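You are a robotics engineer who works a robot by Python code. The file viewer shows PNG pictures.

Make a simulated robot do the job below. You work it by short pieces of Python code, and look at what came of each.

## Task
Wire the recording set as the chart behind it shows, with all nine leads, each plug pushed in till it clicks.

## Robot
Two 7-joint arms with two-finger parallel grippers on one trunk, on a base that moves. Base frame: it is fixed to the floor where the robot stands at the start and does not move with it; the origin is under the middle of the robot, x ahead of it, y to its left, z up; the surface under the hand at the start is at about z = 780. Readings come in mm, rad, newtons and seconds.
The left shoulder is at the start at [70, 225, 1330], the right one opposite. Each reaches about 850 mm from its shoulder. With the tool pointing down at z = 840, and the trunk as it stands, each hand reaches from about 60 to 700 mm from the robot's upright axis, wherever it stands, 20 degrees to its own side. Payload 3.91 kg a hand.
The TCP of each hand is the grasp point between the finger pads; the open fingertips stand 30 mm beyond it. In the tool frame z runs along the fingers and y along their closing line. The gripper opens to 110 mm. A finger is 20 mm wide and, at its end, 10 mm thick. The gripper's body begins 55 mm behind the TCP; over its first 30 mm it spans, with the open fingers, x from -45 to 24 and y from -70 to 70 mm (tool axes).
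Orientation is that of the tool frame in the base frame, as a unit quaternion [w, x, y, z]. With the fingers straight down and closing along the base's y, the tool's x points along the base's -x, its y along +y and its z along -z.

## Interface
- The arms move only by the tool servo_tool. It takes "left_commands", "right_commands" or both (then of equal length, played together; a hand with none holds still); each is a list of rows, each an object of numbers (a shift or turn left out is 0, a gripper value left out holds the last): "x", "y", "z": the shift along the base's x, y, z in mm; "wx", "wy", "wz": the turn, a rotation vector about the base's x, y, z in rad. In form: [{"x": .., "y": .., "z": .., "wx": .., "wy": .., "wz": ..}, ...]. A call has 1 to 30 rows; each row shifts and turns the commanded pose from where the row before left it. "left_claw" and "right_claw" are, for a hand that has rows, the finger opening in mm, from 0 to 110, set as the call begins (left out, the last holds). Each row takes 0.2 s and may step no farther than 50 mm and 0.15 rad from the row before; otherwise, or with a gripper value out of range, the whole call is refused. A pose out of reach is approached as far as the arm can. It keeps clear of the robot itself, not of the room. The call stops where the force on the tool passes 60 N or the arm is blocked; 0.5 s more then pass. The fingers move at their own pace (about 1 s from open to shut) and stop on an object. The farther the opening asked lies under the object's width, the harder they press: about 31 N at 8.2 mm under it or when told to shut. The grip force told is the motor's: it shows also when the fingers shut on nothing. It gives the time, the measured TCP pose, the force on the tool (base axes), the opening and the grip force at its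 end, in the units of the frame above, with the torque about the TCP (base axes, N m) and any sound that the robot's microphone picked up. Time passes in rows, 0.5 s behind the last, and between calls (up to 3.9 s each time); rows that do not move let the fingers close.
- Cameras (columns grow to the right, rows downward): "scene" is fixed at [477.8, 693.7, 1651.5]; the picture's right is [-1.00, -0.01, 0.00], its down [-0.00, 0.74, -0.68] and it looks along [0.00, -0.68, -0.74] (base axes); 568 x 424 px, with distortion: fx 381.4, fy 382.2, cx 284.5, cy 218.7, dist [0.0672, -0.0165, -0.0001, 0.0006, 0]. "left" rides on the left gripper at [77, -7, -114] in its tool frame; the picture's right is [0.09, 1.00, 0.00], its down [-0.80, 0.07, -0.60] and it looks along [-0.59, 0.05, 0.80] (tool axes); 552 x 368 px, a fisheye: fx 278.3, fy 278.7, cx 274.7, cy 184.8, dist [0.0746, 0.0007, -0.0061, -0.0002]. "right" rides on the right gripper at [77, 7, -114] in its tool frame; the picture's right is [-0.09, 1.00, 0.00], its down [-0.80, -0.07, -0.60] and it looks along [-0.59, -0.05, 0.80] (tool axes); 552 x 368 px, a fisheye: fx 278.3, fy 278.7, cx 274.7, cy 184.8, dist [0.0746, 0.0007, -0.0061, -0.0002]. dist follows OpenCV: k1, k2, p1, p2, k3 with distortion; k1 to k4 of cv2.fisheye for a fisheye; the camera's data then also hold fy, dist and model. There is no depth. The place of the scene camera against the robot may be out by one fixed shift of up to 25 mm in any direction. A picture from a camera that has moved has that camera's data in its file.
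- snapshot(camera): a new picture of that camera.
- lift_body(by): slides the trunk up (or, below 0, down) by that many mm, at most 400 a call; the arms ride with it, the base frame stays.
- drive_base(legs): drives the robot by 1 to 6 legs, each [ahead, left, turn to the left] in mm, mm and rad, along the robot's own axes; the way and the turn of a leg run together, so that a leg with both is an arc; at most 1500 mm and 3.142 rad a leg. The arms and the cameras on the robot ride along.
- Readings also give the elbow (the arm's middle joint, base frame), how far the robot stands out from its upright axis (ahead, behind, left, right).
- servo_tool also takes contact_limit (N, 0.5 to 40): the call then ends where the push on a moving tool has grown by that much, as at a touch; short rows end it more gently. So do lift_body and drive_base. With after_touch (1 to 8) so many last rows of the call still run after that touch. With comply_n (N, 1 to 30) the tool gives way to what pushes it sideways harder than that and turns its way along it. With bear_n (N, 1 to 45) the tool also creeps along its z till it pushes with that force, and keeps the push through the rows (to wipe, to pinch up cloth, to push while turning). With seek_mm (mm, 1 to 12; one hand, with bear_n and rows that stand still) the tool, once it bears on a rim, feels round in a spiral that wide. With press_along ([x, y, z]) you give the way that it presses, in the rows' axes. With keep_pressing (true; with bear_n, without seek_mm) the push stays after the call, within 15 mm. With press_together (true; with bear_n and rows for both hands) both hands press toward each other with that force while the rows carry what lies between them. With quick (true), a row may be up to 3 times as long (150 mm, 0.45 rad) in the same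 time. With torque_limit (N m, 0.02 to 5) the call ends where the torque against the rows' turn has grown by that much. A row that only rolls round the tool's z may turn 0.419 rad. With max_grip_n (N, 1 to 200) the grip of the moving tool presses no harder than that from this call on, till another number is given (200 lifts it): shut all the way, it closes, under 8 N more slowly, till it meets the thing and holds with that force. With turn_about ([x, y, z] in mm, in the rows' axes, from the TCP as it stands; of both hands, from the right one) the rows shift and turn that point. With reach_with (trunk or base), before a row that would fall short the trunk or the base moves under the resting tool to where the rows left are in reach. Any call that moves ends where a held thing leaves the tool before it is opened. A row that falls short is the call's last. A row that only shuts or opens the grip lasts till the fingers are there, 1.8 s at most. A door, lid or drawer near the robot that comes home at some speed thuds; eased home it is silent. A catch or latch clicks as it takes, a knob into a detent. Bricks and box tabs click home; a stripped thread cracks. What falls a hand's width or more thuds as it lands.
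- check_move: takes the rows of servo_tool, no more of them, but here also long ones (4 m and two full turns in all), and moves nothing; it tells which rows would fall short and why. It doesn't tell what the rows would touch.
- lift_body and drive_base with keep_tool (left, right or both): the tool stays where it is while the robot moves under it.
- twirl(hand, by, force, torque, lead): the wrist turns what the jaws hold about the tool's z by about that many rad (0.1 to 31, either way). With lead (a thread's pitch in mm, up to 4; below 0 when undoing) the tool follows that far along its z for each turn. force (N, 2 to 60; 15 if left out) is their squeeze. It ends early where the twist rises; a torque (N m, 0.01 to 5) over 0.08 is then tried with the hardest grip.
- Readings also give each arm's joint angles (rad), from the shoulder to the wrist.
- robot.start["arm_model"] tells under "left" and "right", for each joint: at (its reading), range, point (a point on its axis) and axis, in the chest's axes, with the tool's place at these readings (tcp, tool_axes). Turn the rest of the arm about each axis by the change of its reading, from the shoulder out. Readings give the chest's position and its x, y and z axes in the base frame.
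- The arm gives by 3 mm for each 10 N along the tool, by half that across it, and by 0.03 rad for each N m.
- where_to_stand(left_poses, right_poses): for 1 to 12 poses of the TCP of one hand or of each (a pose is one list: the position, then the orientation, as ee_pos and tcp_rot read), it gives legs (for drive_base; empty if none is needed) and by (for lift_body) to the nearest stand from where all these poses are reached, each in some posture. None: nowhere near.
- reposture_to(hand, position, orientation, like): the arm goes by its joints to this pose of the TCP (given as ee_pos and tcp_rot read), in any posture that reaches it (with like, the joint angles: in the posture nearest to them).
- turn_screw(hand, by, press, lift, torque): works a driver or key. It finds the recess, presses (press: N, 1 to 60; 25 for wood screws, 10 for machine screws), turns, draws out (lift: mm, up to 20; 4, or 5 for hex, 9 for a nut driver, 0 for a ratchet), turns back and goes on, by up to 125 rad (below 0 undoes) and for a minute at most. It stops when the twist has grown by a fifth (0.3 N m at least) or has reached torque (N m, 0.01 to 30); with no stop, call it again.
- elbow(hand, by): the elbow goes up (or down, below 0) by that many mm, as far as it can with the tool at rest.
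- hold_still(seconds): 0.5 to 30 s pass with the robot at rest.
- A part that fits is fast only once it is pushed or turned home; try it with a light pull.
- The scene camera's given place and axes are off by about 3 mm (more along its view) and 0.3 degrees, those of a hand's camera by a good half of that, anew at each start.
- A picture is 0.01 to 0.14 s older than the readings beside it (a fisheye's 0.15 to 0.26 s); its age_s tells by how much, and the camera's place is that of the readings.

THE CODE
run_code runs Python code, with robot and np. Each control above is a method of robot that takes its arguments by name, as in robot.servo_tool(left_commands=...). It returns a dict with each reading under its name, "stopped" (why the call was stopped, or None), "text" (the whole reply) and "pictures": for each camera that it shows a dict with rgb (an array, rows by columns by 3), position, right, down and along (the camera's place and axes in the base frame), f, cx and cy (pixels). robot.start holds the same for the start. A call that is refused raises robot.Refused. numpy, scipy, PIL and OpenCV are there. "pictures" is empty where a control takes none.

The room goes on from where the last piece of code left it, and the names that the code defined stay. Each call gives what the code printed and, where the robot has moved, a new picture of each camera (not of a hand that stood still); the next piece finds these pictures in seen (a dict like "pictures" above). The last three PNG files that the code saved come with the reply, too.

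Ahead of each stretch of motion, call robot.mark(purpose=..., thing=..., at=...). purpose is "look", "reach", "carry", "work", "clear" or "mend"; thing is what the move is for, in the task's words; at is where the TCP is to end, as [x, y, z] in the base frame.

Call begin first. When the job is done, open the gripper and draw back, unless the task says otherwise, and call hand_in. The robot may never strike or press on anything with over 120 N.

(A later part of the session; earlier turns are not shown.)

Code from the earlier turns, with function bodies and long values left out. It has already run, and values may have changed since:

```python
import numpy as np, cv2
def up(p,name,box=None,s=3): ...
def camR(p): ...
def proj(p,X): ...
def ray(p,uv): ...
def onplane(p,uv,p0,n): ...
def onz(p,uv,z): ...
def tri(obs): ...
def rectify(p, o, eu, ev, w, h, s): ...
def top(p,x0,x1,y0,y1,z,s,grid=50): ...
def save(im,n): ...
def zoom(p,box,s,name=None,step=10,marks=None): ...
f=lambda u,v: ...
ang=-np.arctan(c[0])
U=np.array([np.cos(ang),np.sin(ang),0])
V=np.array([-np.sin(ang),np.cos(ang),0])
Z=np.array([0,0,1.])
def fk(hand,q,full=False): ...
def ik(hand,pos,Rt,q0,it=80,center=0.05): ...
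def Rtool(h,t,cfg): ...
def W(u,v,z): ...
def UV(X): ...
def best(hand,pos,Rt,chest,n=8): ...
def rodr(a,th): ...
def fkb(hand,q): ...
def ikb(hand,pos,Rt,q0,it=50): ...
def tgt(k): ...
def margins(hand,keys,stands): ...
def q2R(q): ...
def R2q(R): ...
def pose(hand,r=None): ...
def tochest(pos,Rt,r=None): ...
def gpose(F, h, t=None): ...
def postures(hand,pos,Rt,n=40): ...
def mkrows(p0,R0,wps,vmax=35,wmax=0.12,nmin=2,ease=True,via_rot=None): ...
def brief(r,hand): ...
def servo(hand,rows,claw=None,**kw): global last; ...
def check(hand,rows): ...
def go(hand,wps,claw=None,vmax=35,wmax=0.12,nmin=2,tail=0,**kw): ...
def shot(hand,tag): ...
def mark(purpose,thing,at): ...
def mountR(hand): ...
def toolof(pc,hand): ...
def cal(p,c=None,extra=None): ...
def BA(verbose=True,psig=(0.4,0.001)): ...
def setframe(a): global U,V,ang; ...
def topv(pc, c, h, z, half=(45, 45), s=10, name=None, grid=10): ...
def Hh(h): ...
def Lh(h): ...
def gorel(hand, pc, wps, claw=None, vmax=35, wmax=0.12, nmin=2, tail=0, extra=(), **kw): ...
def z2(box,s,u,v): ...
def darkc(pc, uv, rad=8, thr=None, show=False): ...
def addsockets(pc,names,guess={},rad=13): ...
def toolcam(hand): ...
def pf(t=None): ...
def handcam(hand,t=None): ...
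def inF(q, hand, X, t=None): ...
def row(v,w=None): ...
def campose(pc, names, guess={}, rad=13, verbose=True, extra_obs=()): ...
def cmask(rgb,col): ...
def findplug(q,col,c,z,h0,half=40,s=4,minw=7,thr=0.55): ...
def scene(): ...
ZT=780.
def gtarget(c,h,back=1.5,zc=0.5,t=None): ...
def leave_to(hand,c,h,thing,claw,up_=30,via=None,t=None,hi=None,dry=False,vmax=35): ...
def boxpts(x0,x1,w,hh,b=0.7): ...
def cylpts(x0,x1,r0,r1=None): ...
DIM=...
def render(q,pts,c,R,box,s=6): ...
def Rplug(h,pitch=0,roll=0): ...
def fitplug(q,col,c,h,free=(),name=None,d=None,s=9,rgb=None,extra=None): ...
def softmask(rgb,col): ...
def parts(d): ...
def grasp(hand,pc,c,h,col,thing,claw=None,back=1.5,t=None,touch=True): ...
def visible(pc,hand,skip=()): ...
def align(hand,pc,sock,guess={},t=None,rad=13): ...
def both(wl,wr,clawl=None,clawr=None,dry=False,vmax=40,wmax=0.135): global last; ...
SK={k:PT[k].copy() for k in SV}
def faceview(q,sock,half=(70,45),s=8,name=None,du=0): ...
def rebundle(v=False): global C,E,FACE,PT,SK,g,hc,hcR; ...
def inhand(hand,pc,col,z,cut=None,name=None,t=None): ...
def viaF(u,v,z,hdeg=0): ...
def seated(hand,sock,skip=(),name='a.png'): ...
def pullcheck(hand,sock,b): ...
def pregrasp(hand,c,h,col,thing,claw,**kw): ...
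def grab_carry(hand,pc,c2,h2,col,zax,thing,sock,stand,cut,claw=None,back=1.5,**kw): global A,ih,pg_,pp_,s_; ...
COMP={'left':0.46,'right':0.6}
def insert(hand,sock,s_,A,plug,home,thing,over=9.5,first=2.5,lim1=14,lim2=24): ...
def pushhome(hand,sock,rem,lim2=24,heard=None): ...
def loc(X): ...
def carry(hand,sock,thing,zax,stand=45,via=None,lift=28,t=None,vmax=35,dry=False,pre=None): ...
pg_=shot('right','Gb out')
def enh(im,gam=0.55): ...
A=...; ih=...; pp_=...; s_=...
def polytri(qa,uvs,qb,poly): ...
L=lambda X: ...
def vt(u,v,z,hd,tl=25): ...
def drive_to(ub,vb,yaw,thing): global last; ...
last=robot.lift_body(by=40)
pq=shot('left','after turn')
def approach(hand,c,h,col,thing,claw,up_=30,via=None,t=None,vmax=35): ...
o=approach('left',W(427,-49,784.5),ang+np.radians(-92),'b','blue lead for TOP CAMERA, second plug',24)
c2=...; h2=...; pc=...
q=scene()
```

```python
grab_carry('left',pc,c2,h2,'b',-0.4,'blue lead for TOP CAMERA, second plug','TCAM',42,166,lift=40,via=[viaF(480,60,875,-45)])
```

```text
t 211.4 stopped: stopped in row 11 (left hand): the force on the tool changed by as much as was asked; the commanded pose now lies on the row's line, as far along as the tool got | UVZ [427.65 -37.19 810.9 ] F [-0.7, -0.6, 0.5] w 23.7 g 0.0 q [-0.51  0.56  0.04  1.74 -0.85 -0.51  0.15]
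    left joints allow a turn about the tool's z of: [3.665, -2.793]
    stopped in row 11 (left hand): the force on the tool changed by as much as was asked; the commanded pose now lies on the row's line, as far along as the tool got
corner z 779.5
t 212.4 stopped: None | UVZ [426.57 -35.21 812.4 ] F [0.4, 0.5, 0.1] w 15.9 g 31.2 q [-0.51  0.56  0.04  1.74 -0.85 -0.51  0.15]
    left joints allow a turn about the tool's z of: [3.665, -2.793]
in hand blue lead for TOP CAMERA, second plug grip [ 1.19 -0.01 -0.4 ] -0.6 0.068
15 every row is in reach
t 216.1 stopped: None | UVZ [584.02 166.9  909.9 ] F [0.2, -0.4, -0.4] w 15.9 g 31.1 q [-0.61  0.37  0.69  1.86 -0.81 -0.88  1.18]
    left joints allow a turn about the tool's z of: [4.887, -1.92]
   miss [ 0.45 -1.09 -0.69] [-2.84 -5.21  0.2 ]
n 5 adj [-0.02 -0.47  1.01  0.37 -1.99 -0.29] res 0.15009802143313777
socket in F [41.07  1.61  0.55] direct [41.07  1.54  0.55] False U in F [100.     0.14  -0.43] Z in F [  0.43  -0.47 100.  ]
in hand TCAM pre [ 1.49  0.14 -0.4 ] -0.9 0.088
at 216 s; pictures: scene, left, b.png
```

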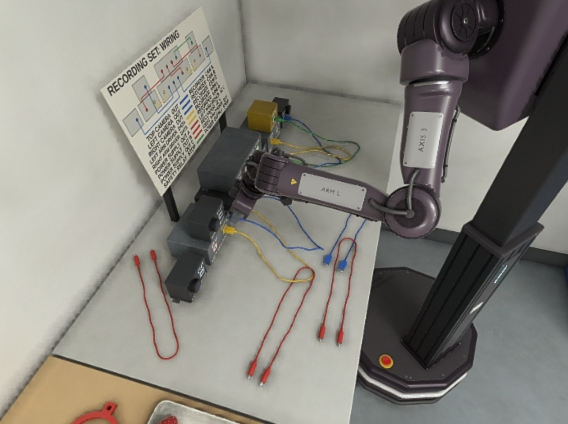

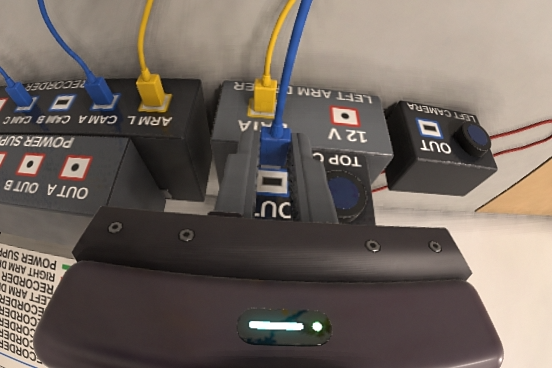

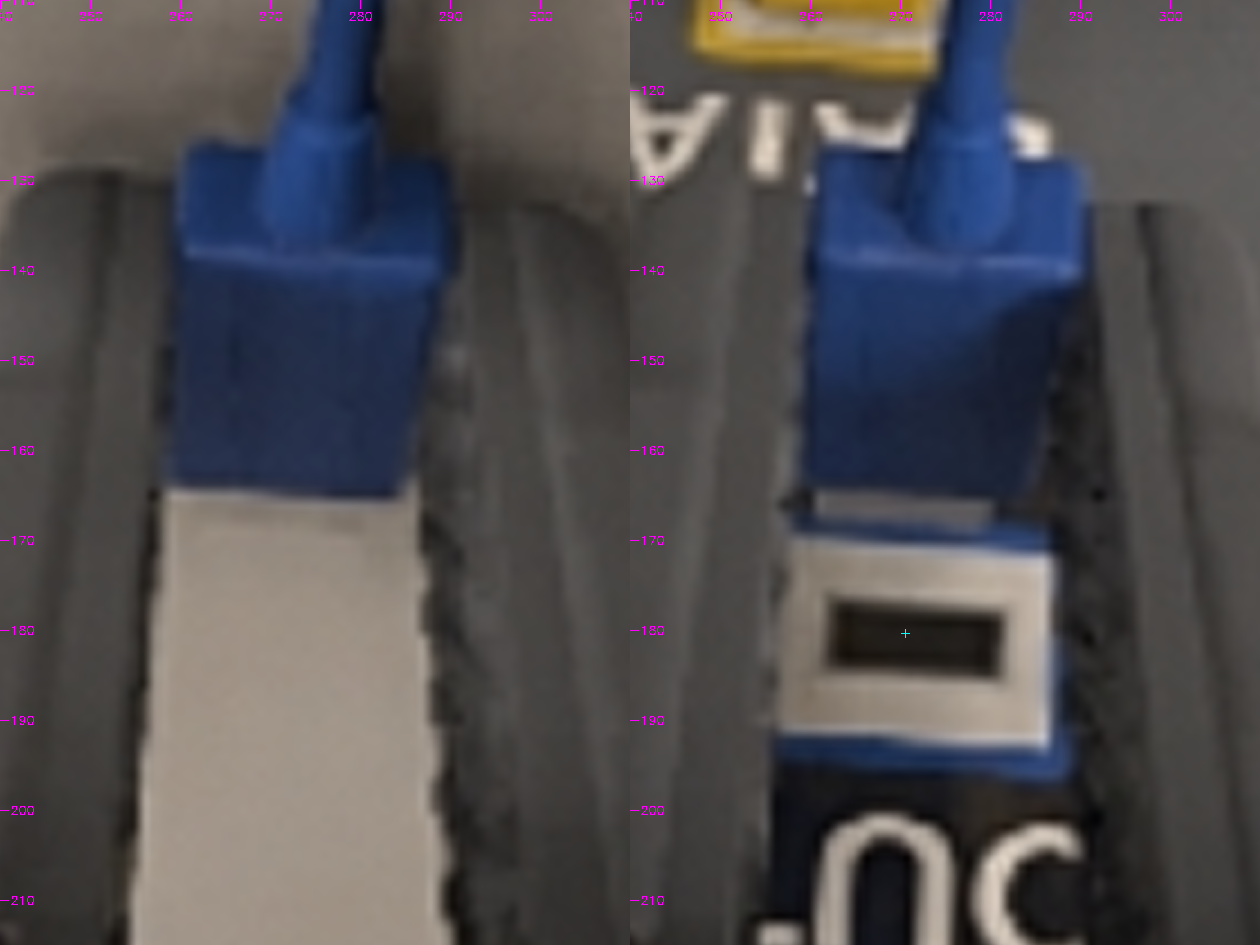

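```python
ok=insert('left','TCAM',s_,A,(0.1,-0.4),ih[0]+13.5,'blue lead into TOP CAMERA OUT'); print(ok)
ps=shot('left','TCAM in'); zoom(ps,(200,90,380,240),6,'b.png',10)
```

```text
to go [26.07  1.41  1.06]
t 217.6 stopped: None | UVZ [602.25 166.08 909.5 ] F [-11.4, 0.9, 0.4] w 15.9 g 31.2 q [-0.54  0.41  0.69  1.79 -0.86 -0.89  1.19]
    left joints allow a turn about the tool's z of: [4.887, -2.443]
moved [18.23 -0.83 -0.4 ] force [-11.21  -2.27   0.4 ]
BLOCKED?
False
at 218 s; pictures: scene, left, b.png
```

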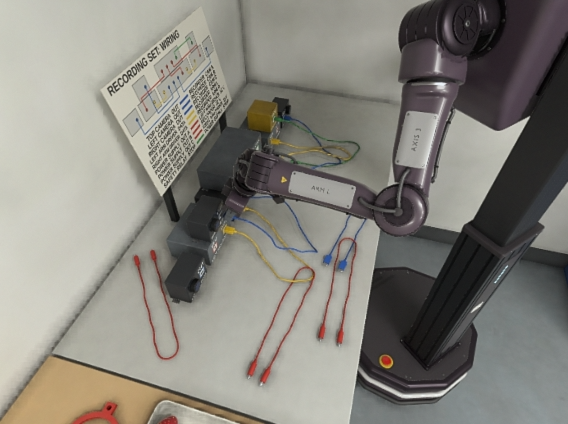

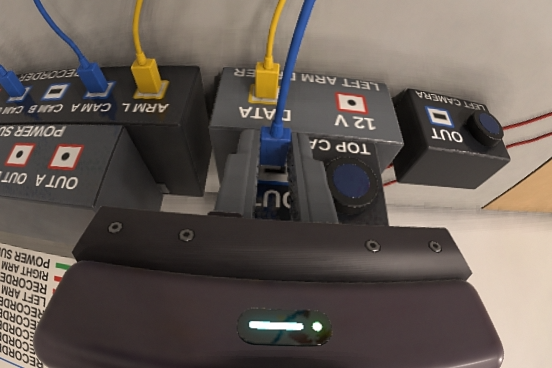

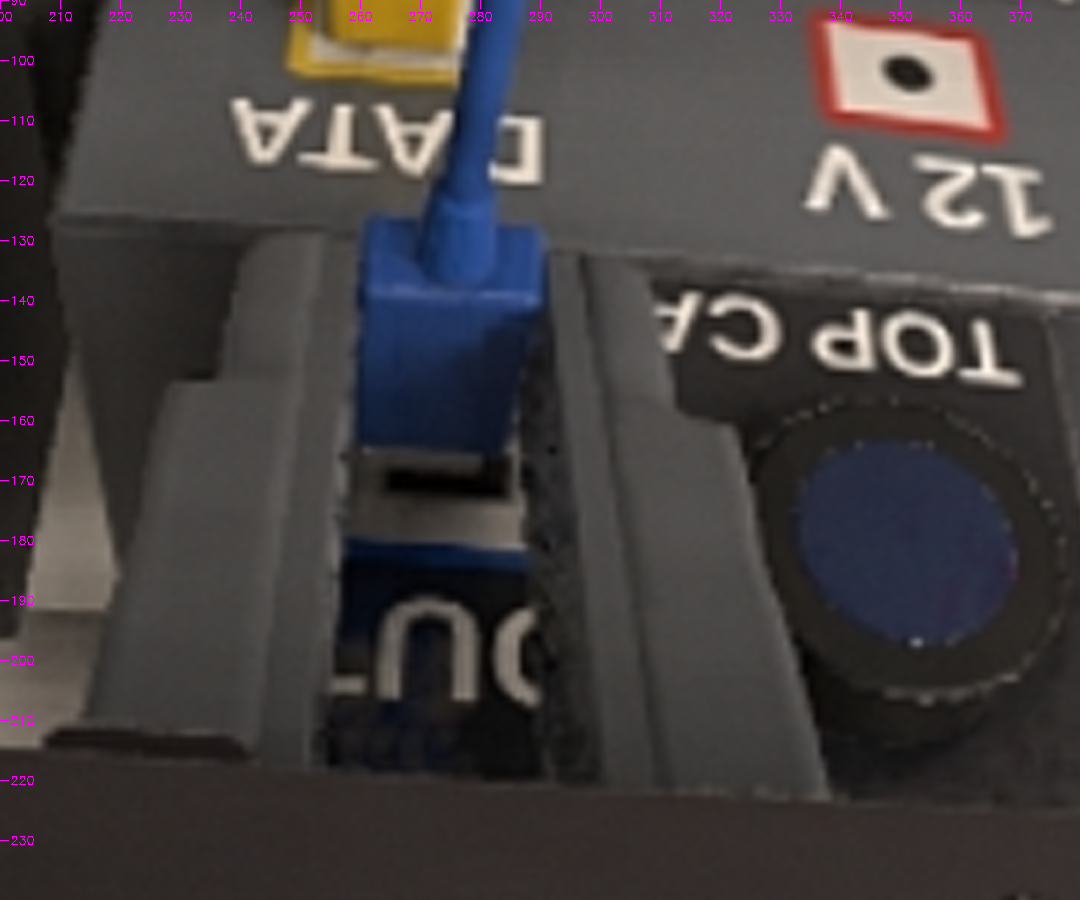

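```python
vis=[s for s in visible(ps,'left') if s!='TCAM']; print(vis)
qq=campose(ps,vis,{},13); s2_=inF(qq,'left',SK['TCAM']); print(s2_)
zoom(ps,(245,145,305,195),18,'b.png',5,marks=[proj(qq,SK['TCAM'])]+[proj(qq,SK['TCAM']+a*V+b*Z) for a in(-6.5,6.5) for b in (-2.7,2.7)])
```

```text
['LCAM', 'LD12', 'CAMB', 'OUTA', 'OUTB']
n 5 adj [-0.94  0.11 -0.33 -1.71 -0.35 -3.06] res 0.22349935545034327
[23.91  2.42  0.98]
at 218 s; pictures: b.png
```

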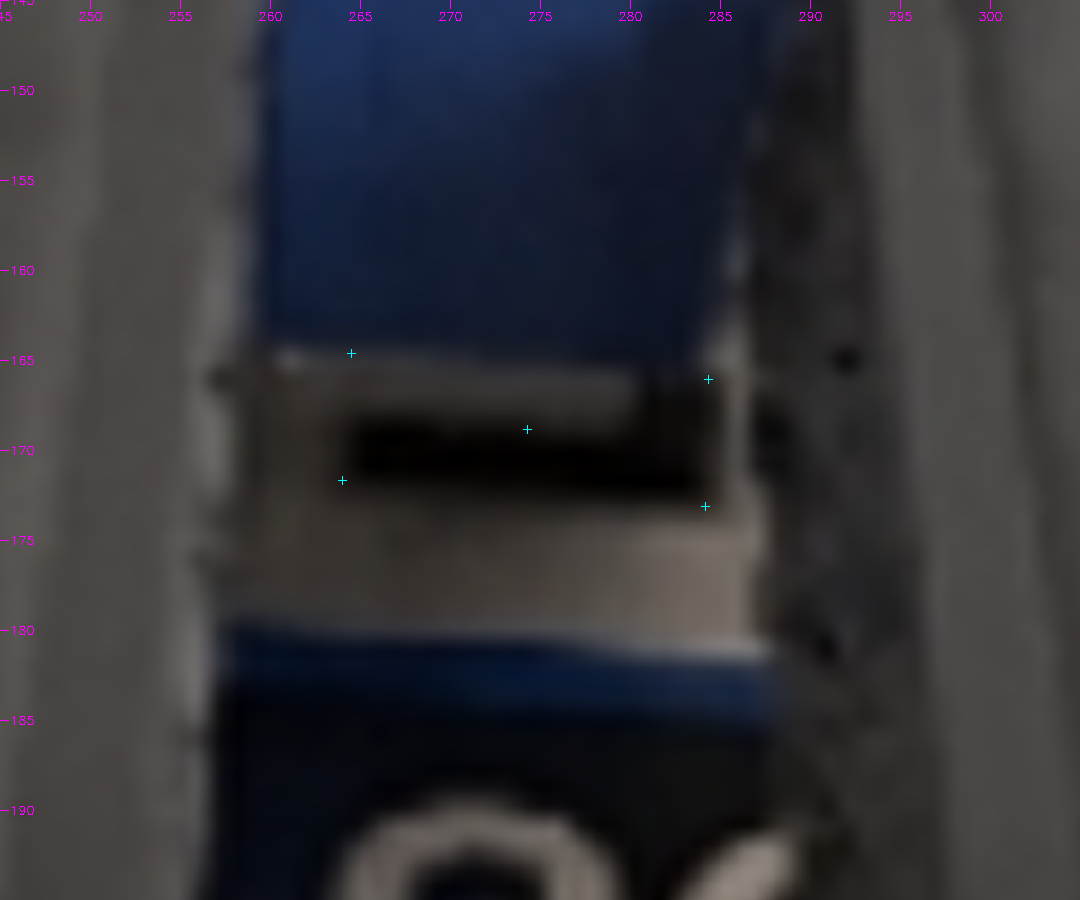

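```python
save(np.hstack([zoom(enh(pp_['rgb']) if False else pp_,(290,140,390,230),6,None,10),zoom(ps,(290,140,390,230),6,None,10)]),'a.png')
g=lambda im:(255*(np.clip(im/255.*2.2,0,1))**0.8).astype(np.uint8)
save(np.hstack([zoom(g(pp_['rgb']),(290,140,390,230),6,None,10),zoom(g(ps['rgb']),(290,140,390,230),6,None,10)]),'a.png')
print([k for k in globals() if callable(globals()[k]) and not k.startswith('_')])
```

```text
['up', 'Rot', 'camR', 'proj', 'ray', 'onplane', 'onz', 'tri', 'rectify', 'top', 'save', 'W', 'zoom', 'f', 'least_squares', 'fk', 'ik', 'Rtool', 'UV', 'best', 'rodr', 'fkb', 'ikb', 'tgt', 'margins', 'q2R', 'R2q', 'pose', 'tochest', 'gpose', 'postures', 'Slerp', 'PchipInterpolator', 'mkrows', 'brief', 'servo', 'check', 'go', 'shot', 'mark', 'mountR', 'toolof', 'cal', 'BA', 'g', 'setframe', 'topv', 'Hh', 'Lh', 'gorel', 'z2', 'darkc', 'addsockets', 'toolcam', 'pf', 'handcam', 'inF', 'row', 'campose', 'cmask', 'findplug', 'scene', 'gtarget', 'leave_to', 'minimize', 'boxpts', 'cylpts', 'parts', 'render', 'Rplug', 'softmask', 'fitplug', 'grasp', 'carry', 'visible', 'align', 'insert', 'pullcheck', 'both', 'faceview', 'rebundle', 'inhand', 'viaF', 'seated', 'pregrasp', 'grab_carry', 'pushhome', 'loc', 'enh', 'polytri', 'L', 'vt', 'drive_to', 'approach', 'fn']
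at 218 s; pictures: a.png
```

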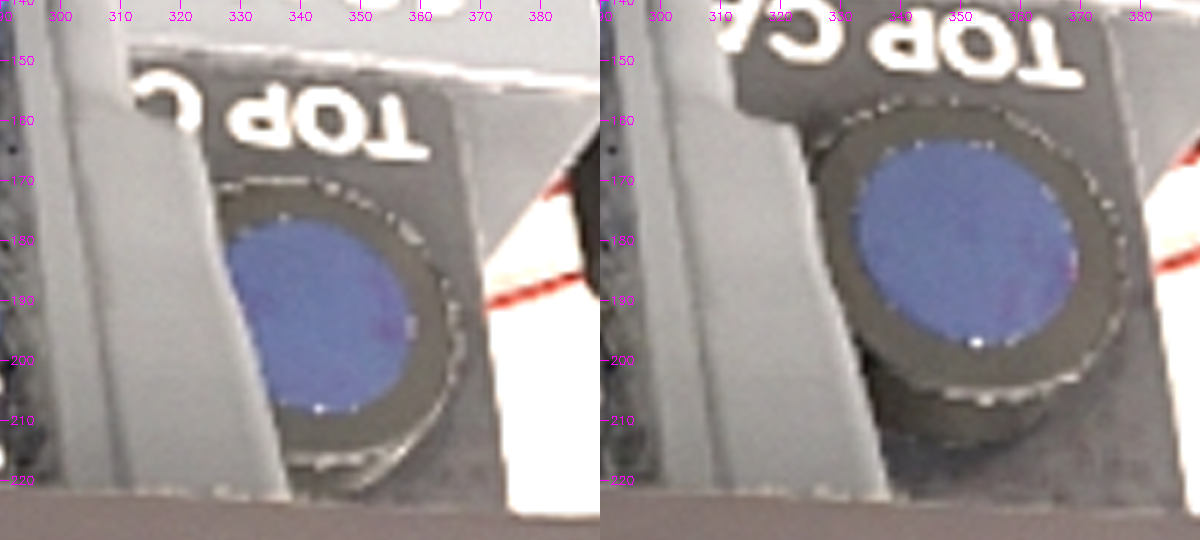

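```python
q1=campose(pp_,visible(pp_,'left'),{},13,verbose=False)
for Uf in (615,620,625,630):
    print(Uf,[UV(onplane(qq,uv,W(Uf,0,0),U)).round(1) for uv in [(326,175),(377,183),(351,181),(347,157),(355,206)]], UV(onplane(q1,(341,192.5),W(Uf,0,0),U)).round(1))
hcq=handcam('left')
# finger back face lies at tool x=+10
pF,RF=gpose(np.zeros(3),0)
for uv in [(312,159),(323,161),(337,222),(310,135),(291,135)]:
    print(uv,onplane(hcq,uv,pF+RF@[10,0,0],RF[:,0]).round(1))
```

```text
615 [array([615. , 195.8, 899.2]), array([615. , 225.8, 901.8]), array([615. , 210.1, 901.8]), array([615. , 209.3, 885.6]), array([615. , 210.9, 917.1])] [615.  210.3 900.3]
620 [array([620. , 197.1, 896.1]), array([620. , 228.4, 898.8]), array([620. , 212. , 898.8]), array([620. , 211.2, 882. ]), array([620. , 212.8, 914.7])] [620.  211.9 897.6]
625 [array([625. , 198.5, 893. ]), array([625. , 230.9, 895.8]), array([625. , 213.9, 895.8]), array([625. , 213. , 878.4]), array([625. , 214.8, 912.3])] [625.  213.6 895. ]
630 [array([630. , 199.8, 889.9]), array([630. , 233.4, 892.8]), array([630. , 215.8, 892.8]), array([630. , 214.9, 874.7]), array([630. , 216.7, 909.9])] [630.  215.3 892.3]
(312, 159) [-21.3  17.5  22.1]
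(323, 161) [-21.8  22.7  23. ]
(337, 222) [-39.2  21.9  60.4]
(310, 135) [-10.4  19.4  -1.4]
(291, 135) [-11.3   8.7   0.5]
at 218 s; pictures: none, as the robot has not moved
```

```python
mark('mend','blue plug at TOP CAMERA OUT',pose('left')[0]-3*U+2*V+Z)
servo('left',[row(-5*U+0.3*V),row(-1*U+1.6*V+1.2*Z),{'x':0}])
ps=shot('left','TCAM adj'); qq=campose(ps,visible(ps,'left',['TCAM']),{},13); s2_=inF(qq,'left',SK['TCAM']); print(s2_); ih=inhand('left',ps,'b',-0.4,166)
zoom(ps,(245,145,305,195),18,'b.png',5,marks=[proj(qq,SK['TCAM'])]+[proj(qq,SK['TCAM']+a*V+b*Z) for a in(-6.5,6.5) for b in (-2.7,2.7)])
```

```text
t 218.3 stopped: None | UVZ [601.62 167.56 910.4 ] F [-3.1, 0.5, -1.2] w 15.9 g 30.8 q [-0.55  0.41  0.69  1.81 -0.85 -0.89  1.19]
    left joints allow a turn about the tool's z of: [4.887, -2.269]
n 5 adj [-1.17 -0.52  0.    0.1  -3.06 -0.93] res 0.13012669666902354
[24.11  1.66  0.29]
in hand TCAM adj [ 1.33  0.13 -0.4 ] -1.4 0.087
at 218 s; pictures: scene, b.png
```

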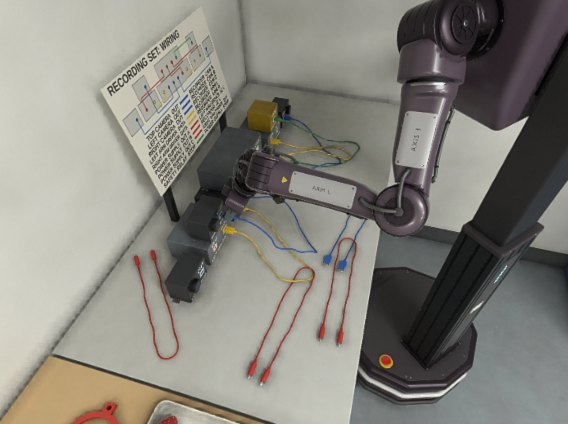

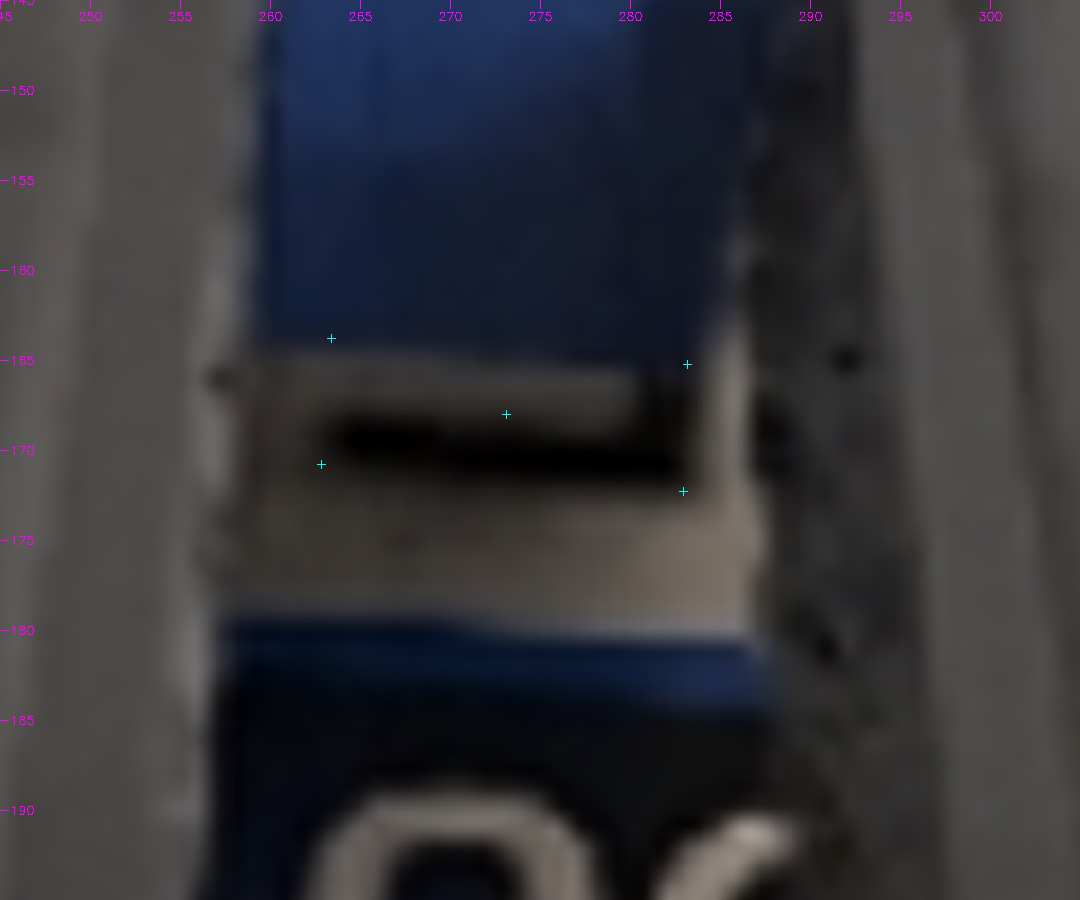

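```python
pst=pose('left')[0]; mark('work','blue lead into TOP CAMERA OUT',pst+8*U+1.6*V+0.7*Z)
r=servo('left',[row(-1.5*U+0.9*V+0.4*Z),row(0.9*V+0.4*Z),row(2.5*U),row(2.5*U),row(2.5*U),row(2*U)],contact_limit=14)
print(UV(pose('left')[0]-pst),UV(r['left_force']),r.get('heard'))
ps=shot('left','TCAM adj'); qq=campose(ps,visible(ps,'left',['TCAM']),{},13); s2_=inF(qq,'left',SK['TCAM']); print(s2_)
zoom(ps,(245,145,305,195),18,'b.png',5,marks=[proj(qq,SK['TCAM'])]+[proj(qq,SK['TCAM']+a*V+b*Z) for a in(-6.5,6.5) for b in (-2.7,2.7)])
```

```text
t 219.8 stopped: None | UVZ [605.26 169.74 910.6 ] F [-9.8, 0.5, -3.0] w 15.9 g 31.5 q [-0.53  0.41  0.7   1.78 -0.88 -0.89  1.2 ]
    left joints allow a turn about the tool's z of: [4.887, -2.443]
[3.64 2.18 0.2 ] [-9.56 -2.21 -3.  ] None
n 5 adj [-0.79 -0.6  -1.63  0.35 -2.13  1.33] res 0.15525403443280084
[21.53 -1.08 -0.68]
at 220 s; pictures: scene, left, b.png
```

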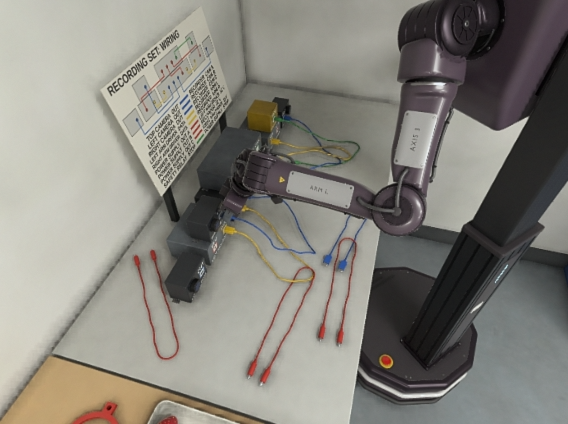

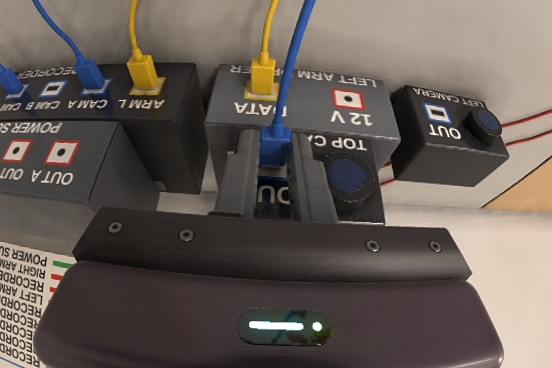

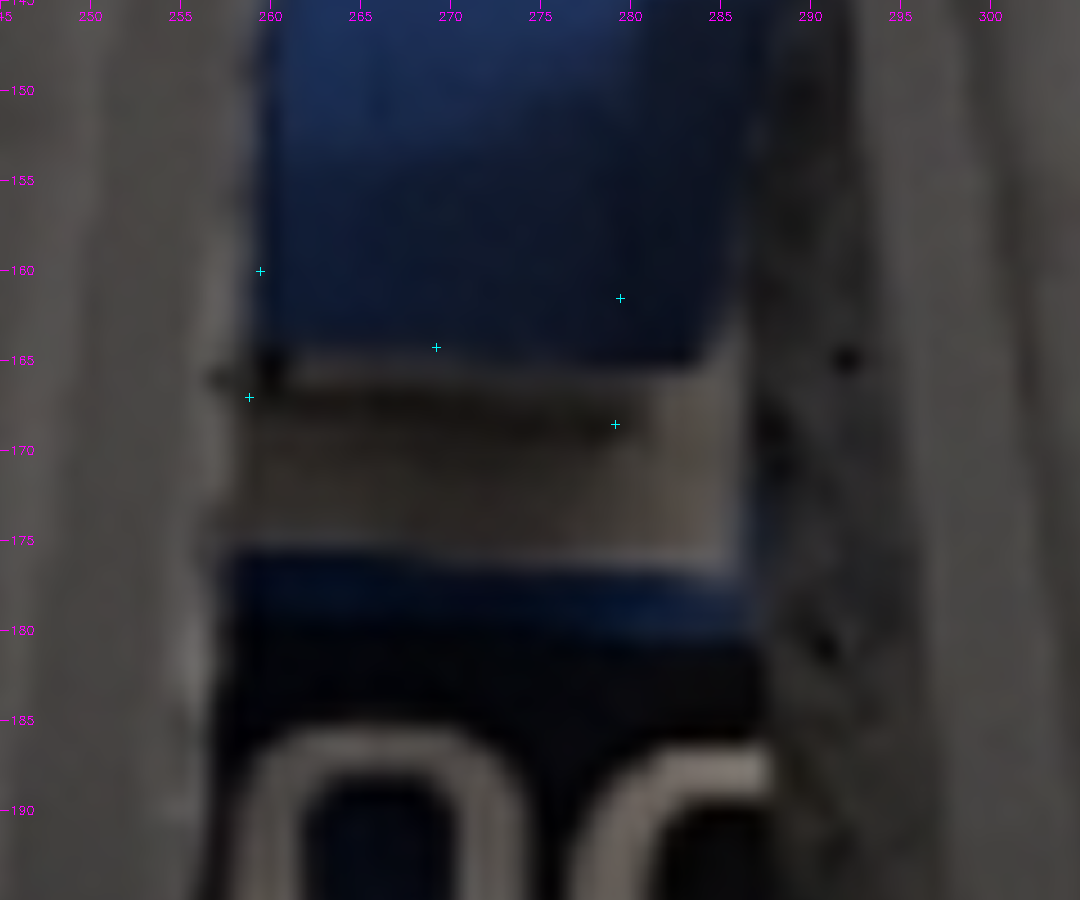

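```python
pst=pose('left')[0]
r=servo('left',[row(1.5*U-0.7*V-0.5*Z)]+[row(2.3*U)]*4,contact_limit=16)
fU=r['left_force']@U
print(UV(pose('left')[0]-pst),UV(r['left_force']),r.get('heard'))
if r.get('heard'): print(pullcheck('left','TCAM',(max(0,-fU)+4)*COMP['left']))
ps=seated('left','TCAM',name='b.png'); print(COMP)
```

```text
t 221.0 stopped: None | UVZ [610.26 169.71 911.2 ] F [-20.3, 2.2, -0.6] w 15.9 g 30.9 q [-0.5   0.43  0.7   1.75 -0.9  -0.9   1.2 ]
    left joints allow a turn about the tool's z of: [4.887, -2.793]
    heard: snap
[ 5.   -0.03  0.6 ] [-20.12  -3.46  -0.6 ] snap
t 222.1 stopped: None | UVZ [609.94 169.73 910.8 ] F [-2.2, -2.4, -4.9] w 15.9 g 30.7 q [-0.53  0.42  0.7   1.78 -0.87 -0.89  1.19]
    left joints allow a turn about the tool's z of: [4.887, -2.443]
pull 11.1 moved [-0.32  0.01 -0.4 ] force [-1.46 -2.91 -4.9 ] None
t 222.8 stopped: None | UVZ [611.16 170.91 910.2 ] F [7.0, -5.9, -6.1] w 15.9 g 31.4 q [-0.54  0.41  0.7   1.79 -0.85 -0.88  1.18]
    left joints allow a turn about the tool's z of: [4.887, -2.269]
pull 3.3 moved [ 0.91  1.19 -1.  ] force [ 8.35 -3.75 -6.1 ] None
True
n 4 adj [-1.17 -0.64  0.46  0.48 -2.01 -0.65] res 0.12137806907063009
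seated socket in F [15.31 -0.75 -0.66]
{'left': 0.46, 'right': 0.6}
at 223 s; pictures: scene, left, b.png
```

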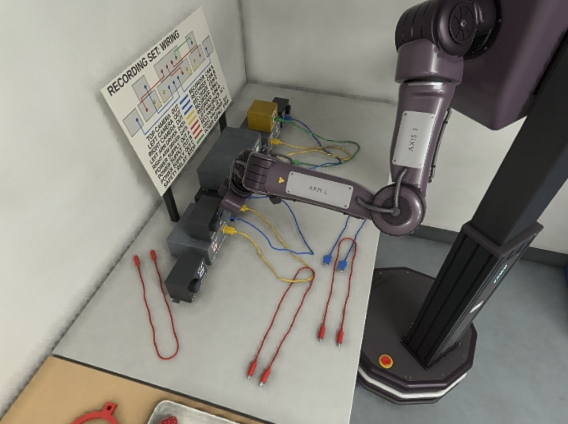

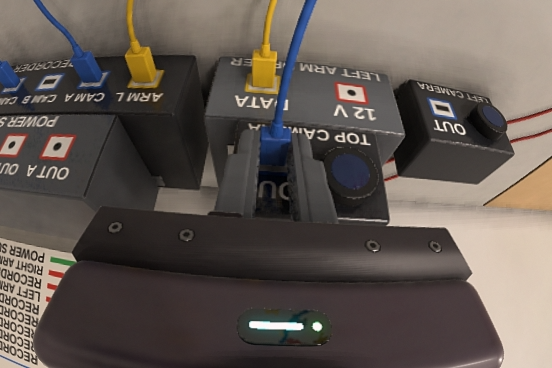

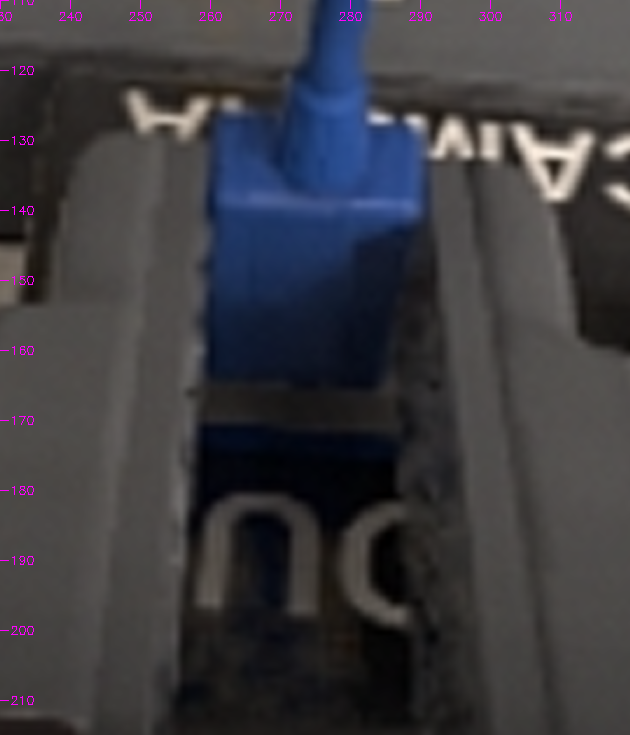

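```python
q=scene()
c,h,ext=findplug(q,'r',W(303,373,785.5),785.5,ang+np.pi/2,30); print(UV(c),np.degrees(h-ang),np.round(ext,1))
topv(q,W(330,250,783),ang,783,half=(260,160),s=2.4,name='b.png',grid=50)
topv(q,c,h,785.5,half=(35,35),s=8,name='a.png')
leave_to('left',c,h,'red',22,via=[viaF(500,230,910,35),viaF(350,350,865,85)],dry=True)
```

```text
[303.49 372.3  785.5 ] 91.1393631665112 [-16.8  15.   -5.7   5.7]
15 every row is in reach
at 223 s; pictures: scene, b.png, a.png
```

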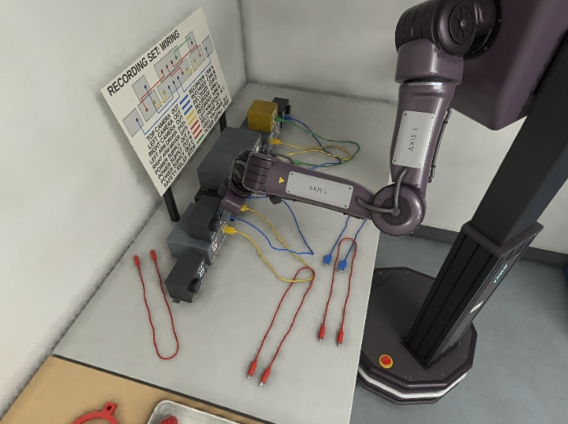

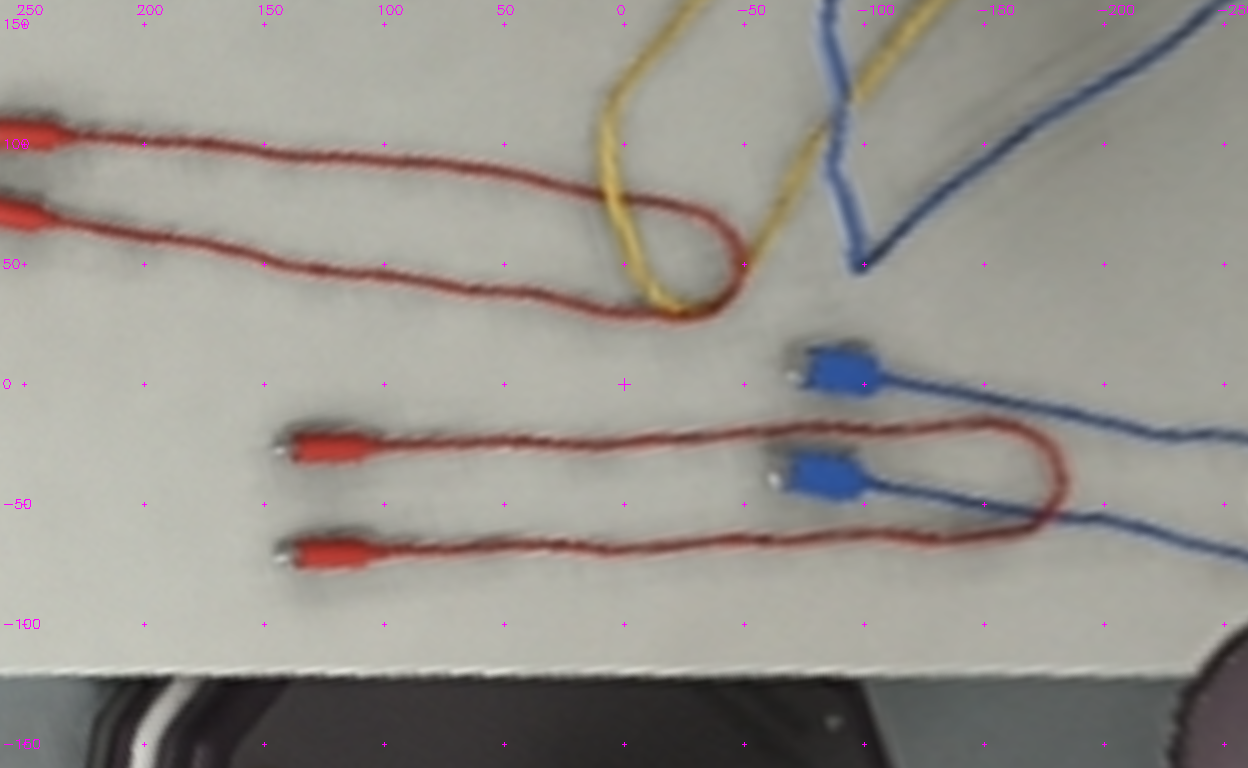

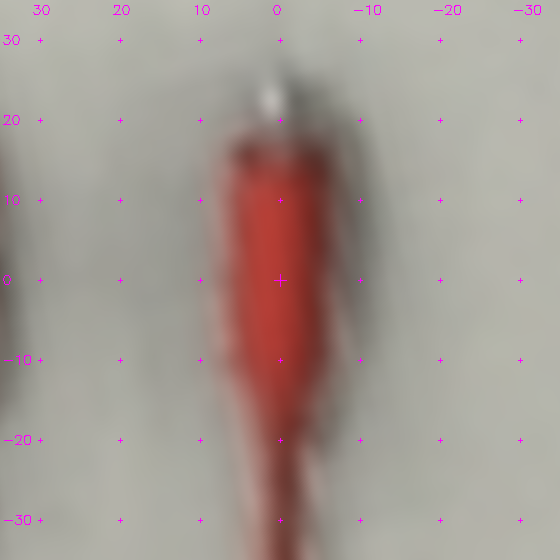

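```python
c=c+2.5*Hh(h)
res=pregrasp('left',c,h,'r','red lead for RECORDER 12 V, first plug',22,via=[viaF(500,230,915,35),viaF(345,345,865,85)])
if res: pc,c2,h2=res
```

```text
15 every row is in reach
t 224.9 stopped: None | UVZ [611.46 170.58 910.2 ] F [0.2, 0.1, 0.0] w 21.9 g 0.1 q [-0.53  0.41  0.7   1.78 -0.85 -0.88  1.18]
    left joints allow a turn about the tool's z of: [4.887, -2.443]
t 228.9 stopped: None | UVZ [298.45 349.29 840.9 ] F [0.0, -0.6, 0.0] w 21.9 g 0.0 q [-1.   -0.18  0.75  1.92 -0.19 -1.07  1.85]
    left joints allow a turn about the tool's z of: [5.236, 0.0]
   miss [-5.52  1.35  1.8 ] [ 3.52 11.02  3.71]
fit 0.1 -0.1 0.8 27.6 11.5 0.069
at 229 s; pictures: scene, left, a.png
```

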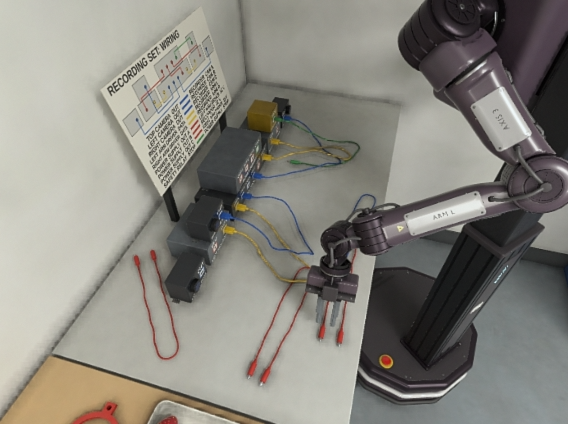

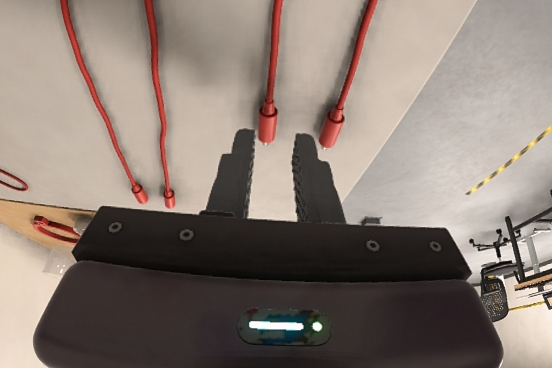

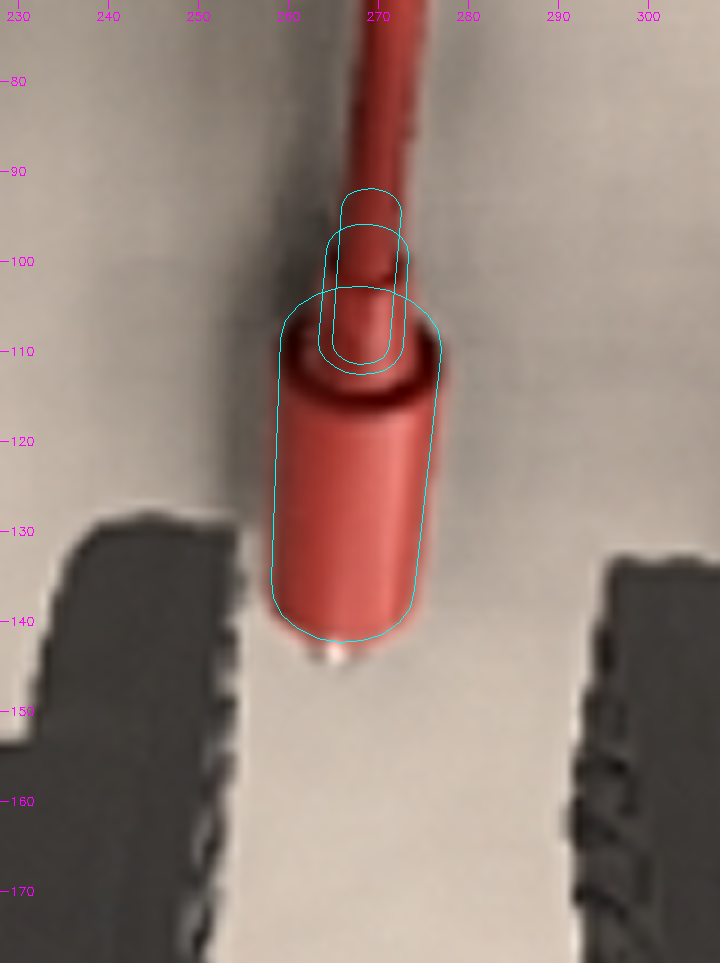

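```python
am=robot.start['arm_model']['left']
print(am if not isinstance(am,dict) else {k:(v if k not in('joints',) else [j['range'] for j in v]) for k,v in am.items()})
print(last['text'])
pg,Rg=gtarget(c2,h2,1.5,0); p0,R0=pose('left')
rows=mkrows(p0,R0,[(pg-15*Rg[:,2],Rg),(pg+[0,0,-1],Rg)],7,0.1); print(check('left',rows))
```

```text
{'at': [2.09544, 0.21555, -1.87763, 1.43885, -1.46084, 0.52779, 2.74366], 'range': [[-1.15192, 2.96706], [-0.40143, 2.56563], [-2.56563, 2.56563], [0.03491, 2.51327], [-1.46608, 1.46608], [-2.00713, 2.00713], [-3.00197, 3.00197]], 'point': [[64.9, 156.8, 0.2], [64.9, 226.8, 0.1], [140.8, 246.2, 44.4], [324.5, 272.6, 144.7], [464.8, 24.2, 129.0], [500.1, 38.7, 64.4], [500.4, 38.6, 9.4]], 'axis': [[0.0, -1.0, 0.0014], [-0.5042, 0.0012, 0.8636], [-0.8436, -0.2146, -0.4922], [0.4248, 0.2938, -0.8563], [-0.7931, -0.3353, -0.5085], [-0.3872, 0.922, -0.004], [-0.0068, 0.0014, 1.0]], 'slides': [False, False, False, False, False, False, False], 'tcp': [501.4, 38.5, -125.6], 'tool_axes': [[-1.0, 0.0003, -0.0068], [0.0003, 1.0, -0.0014], [0.0068, -0.0014, -1.0]]}
time_s: 228.9
left_ee_pos: [382.9, 253.9, 840.9]
left_tcp_rot: [0.168, -0.596, 0.773, 0.137]
left_force: [0.0, -0.6, 0.0]
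left_torque: [0.04, -0.01, -0.02]
left_width: 21.9
left_finger_force: 0.0
left_joint angles: [-1.004, -0.185, 0.747, 1.922, -0.194, -1.068, 1.855]
left_elbow: [61.0, 201.9, 1202.0]
right_ee_pos: [-100.8, -498.6, 971.2]
right_tcp_rot: [0.128, 0.236, 0.963, -0.031]
right_force: [0.0, -0.3, 0.0]
right_torque: [0.0, -0.01, 0.0]
right_width: 20.0
right_finger_force: 0.0
right_joint angles: [-0.784, 1.18, 0.367, 2.176, -1.061, -0.422, 1.279]
right_elbow: [-410.4, -328.0, 1282.3]
left joints allow a turn about the tool's z of: [5.236, 0.0]
trunk travel left (down, up): [-867.0, 73.0]
robot x, y, heading: [7.8, -40.4, -0.976]
stands out: [354.0, 265.0, 516.0, 582.0]
chest position: [3.2, -42.6, 1373.6]
chest axes: [[0.5584, -0.8295, -0.0003], [0.8295, 0.5584, 0.0008], [-0.0005, -0.0007, 1.0]]
every row is in reach
at 229 s; pictures: scene
```

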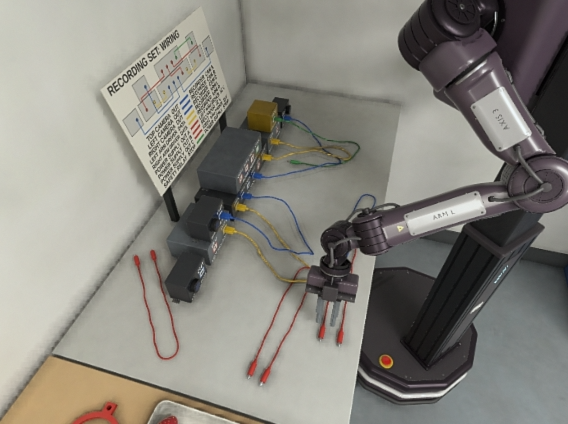

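```python
DIM['r'].update(l=27.3,w=11.5,h=11.5,rr=3.2)
def align(hand,pc,sock,guess={},t=None,rad=None):
    rad=rad or (7 if sock in('REC12','LD12','RD12','OUTA','OUTB','OUTC','PSTOP') else 13)
    q=campose(pc,visible(pc,hand,[sock]),guess,13); s_=inF(q,hand,SK[sock],t); hc=handcam(hand,t); A=camR(hc)@camR(q).T
    c,a,tch=darkc(pc,guess.get(sock,proj(q,SK[sock])),rad); s2=onplane(hc,c,s_,A@U)
    print('socket in F',s_,'direct',s2,tch,'U in F',A@U*100,'Z in F',A@Z*100); return (s2 if not tch else s_),A
grab_carry('left',pc,c2,h2,'r',0.7,'red lead for RECORDER 12 V, first plug','REC12',48,169,lift=40,via=[viaF(325,240,920,72),viaF(380,70,970,42),viaF(510,-100,885,8)])
```

```text
t 231.7 stopped: stopped in row 11 (left hand): the force on the tool changed by as much as was asked; the commanded pose now lies on the row's line, as far along as the tool got | UVZ [302.62 362.02 811.4 ] F [0.5, -0.3, -0.1] w 21.9 g 0.1 q [-0.96 -0.13  0.73  1.8  -0.14 -1.    1.84]
    left joints allow a turn about the tool's z of: [5.411, -0.175]
    stopped in row 11 (left hand): the force on the tool changed by as much as was asked; the commanded pose now lies on the row's line, as far along as the tool got
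corner z 780.0
t 232.7 stopped: None | UVZ [302.49 362.09 812.  ] F [0.3, 0.8, 0.2] w 11.3 g 31.7 q [-0.96 -0.13  0.73  1.79 -0.14 -1.    1.84]
    left joints allow a turn about the tool's z of: [5.411, -0.175]
in hand red lead for RECORDER 12 V, first plug grip [-0.09  0.26  0.7 ] 0.2 0.091
22 left hand would fall short: row 5, 6, 7, 8, 9, 10, 11, 12 (row 5: the arm would meet the robot's body; short by 35.0 mm and 0.07 rad; another posture of the arm reaches the last pose; with reach_with the robot looks for a place from which the rows are in reach)
at 233 s; pictures: scene, left
```

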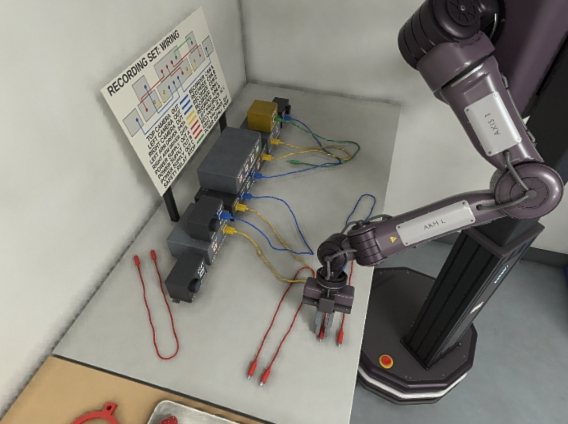

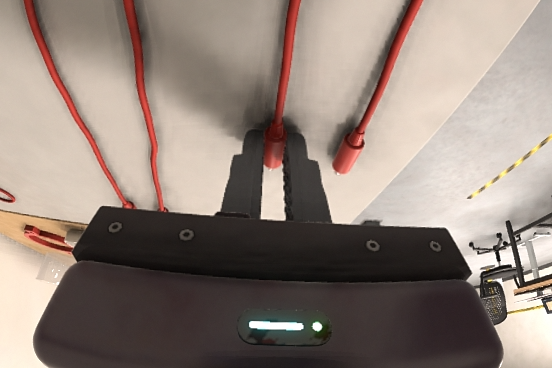

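```python
for via in ([viaF(360,270,900,55),viaF(420,90,950,15),viaF(510,-90,885,0)],
            [viaF(350,290,890,50),viaF(400,100,960,5),viaF(510,-90,885,0)],
            [viaF(380,290,890,50),viaF(450,100,950,10),viaF(520,-90,885,0)]):
    carry('left','REC12','x',0.7,stand=48,lift=30,via=via,dry=True)
```

```text
22 left hand would fall short: row 7, 8, 9, 10, 11 (row 7: the arm would meet the robot's body; short by 25.0 mm and 0.105 rad; another posture of the arm reaches the last pose; with reach_with the robot looks for a place from which the rows are in reach)
24 left hand would fall short: row 6, 7, 8, 9, 10, 11, 12, 13 (row 6: the arm would meet the robot's body; short by 9.0 mm and 0.052 rad; another posture of the arm reaches the last pose; with reach_with the robot looks for a place from which the rows are in reach)
23 every row is in reach
at 233 s; pictures: scene
```

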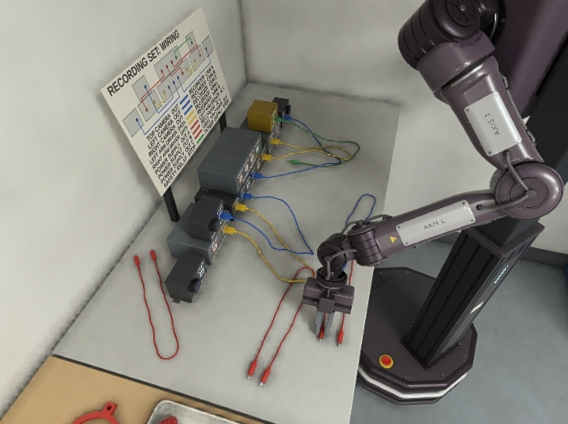

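```python
def carry_align(hand,sock,thing,col,zax,stand,cut,**kw):
    global pp_,s_,A,ih
    pp_=carry(hand,sock,thing+' to '+sock,zax,stand=stand,**kw)
    if pp_ is not None:
        save(np.hstack([zoom(pg_,(240,110,310,215),9),zoom(pp_,(240,110,310,215),9,marks=[proj(cal(pp_),SK[sock])])]),'b.png'); s_,A=align(hand,pp_,sock); ih=inhand(hand,pp_,col,zax,cut)
carry_align('left','REC12','red lead for RECORDER 12 V, first plug','r',0.7,48,169,lift=30,via=[viaF(380,290,890,50),viaF(450,100,950,10),viaF(520,-90,885,0)])
```

```text
23 every row is in reach
t 238.5 stopped: None | UVZ [ 578.85 -136.9   838.2 ] F [0.8, 0.0, 0.0] w 11.3 g 31.2 q [ 0.02  0.43 -0.38  1.52 -0.02 -1.17  1.17]
    left joints allow a turn about the tool's z of: [6.283, -2.269]
   miss [ 1.24 -0.92 -1.38] [-5.03 -0.52  3.79]
n 2 adj [ 0.1   0.16 -1.57 -0.19 -1.46 -0.54] res 0.08123280124712906
socket in F [48.33  1.85  1.25] direct [48.33  1.78  1.32] False U in F [100.    -0.24  -0.44] Z in F [  0.44  -0.64 100.  ]
in hand REC12 pre [0.33 0.59 0.7 ] 0.5 0.102
at 239 s; pictures: scene, left, b.png
```

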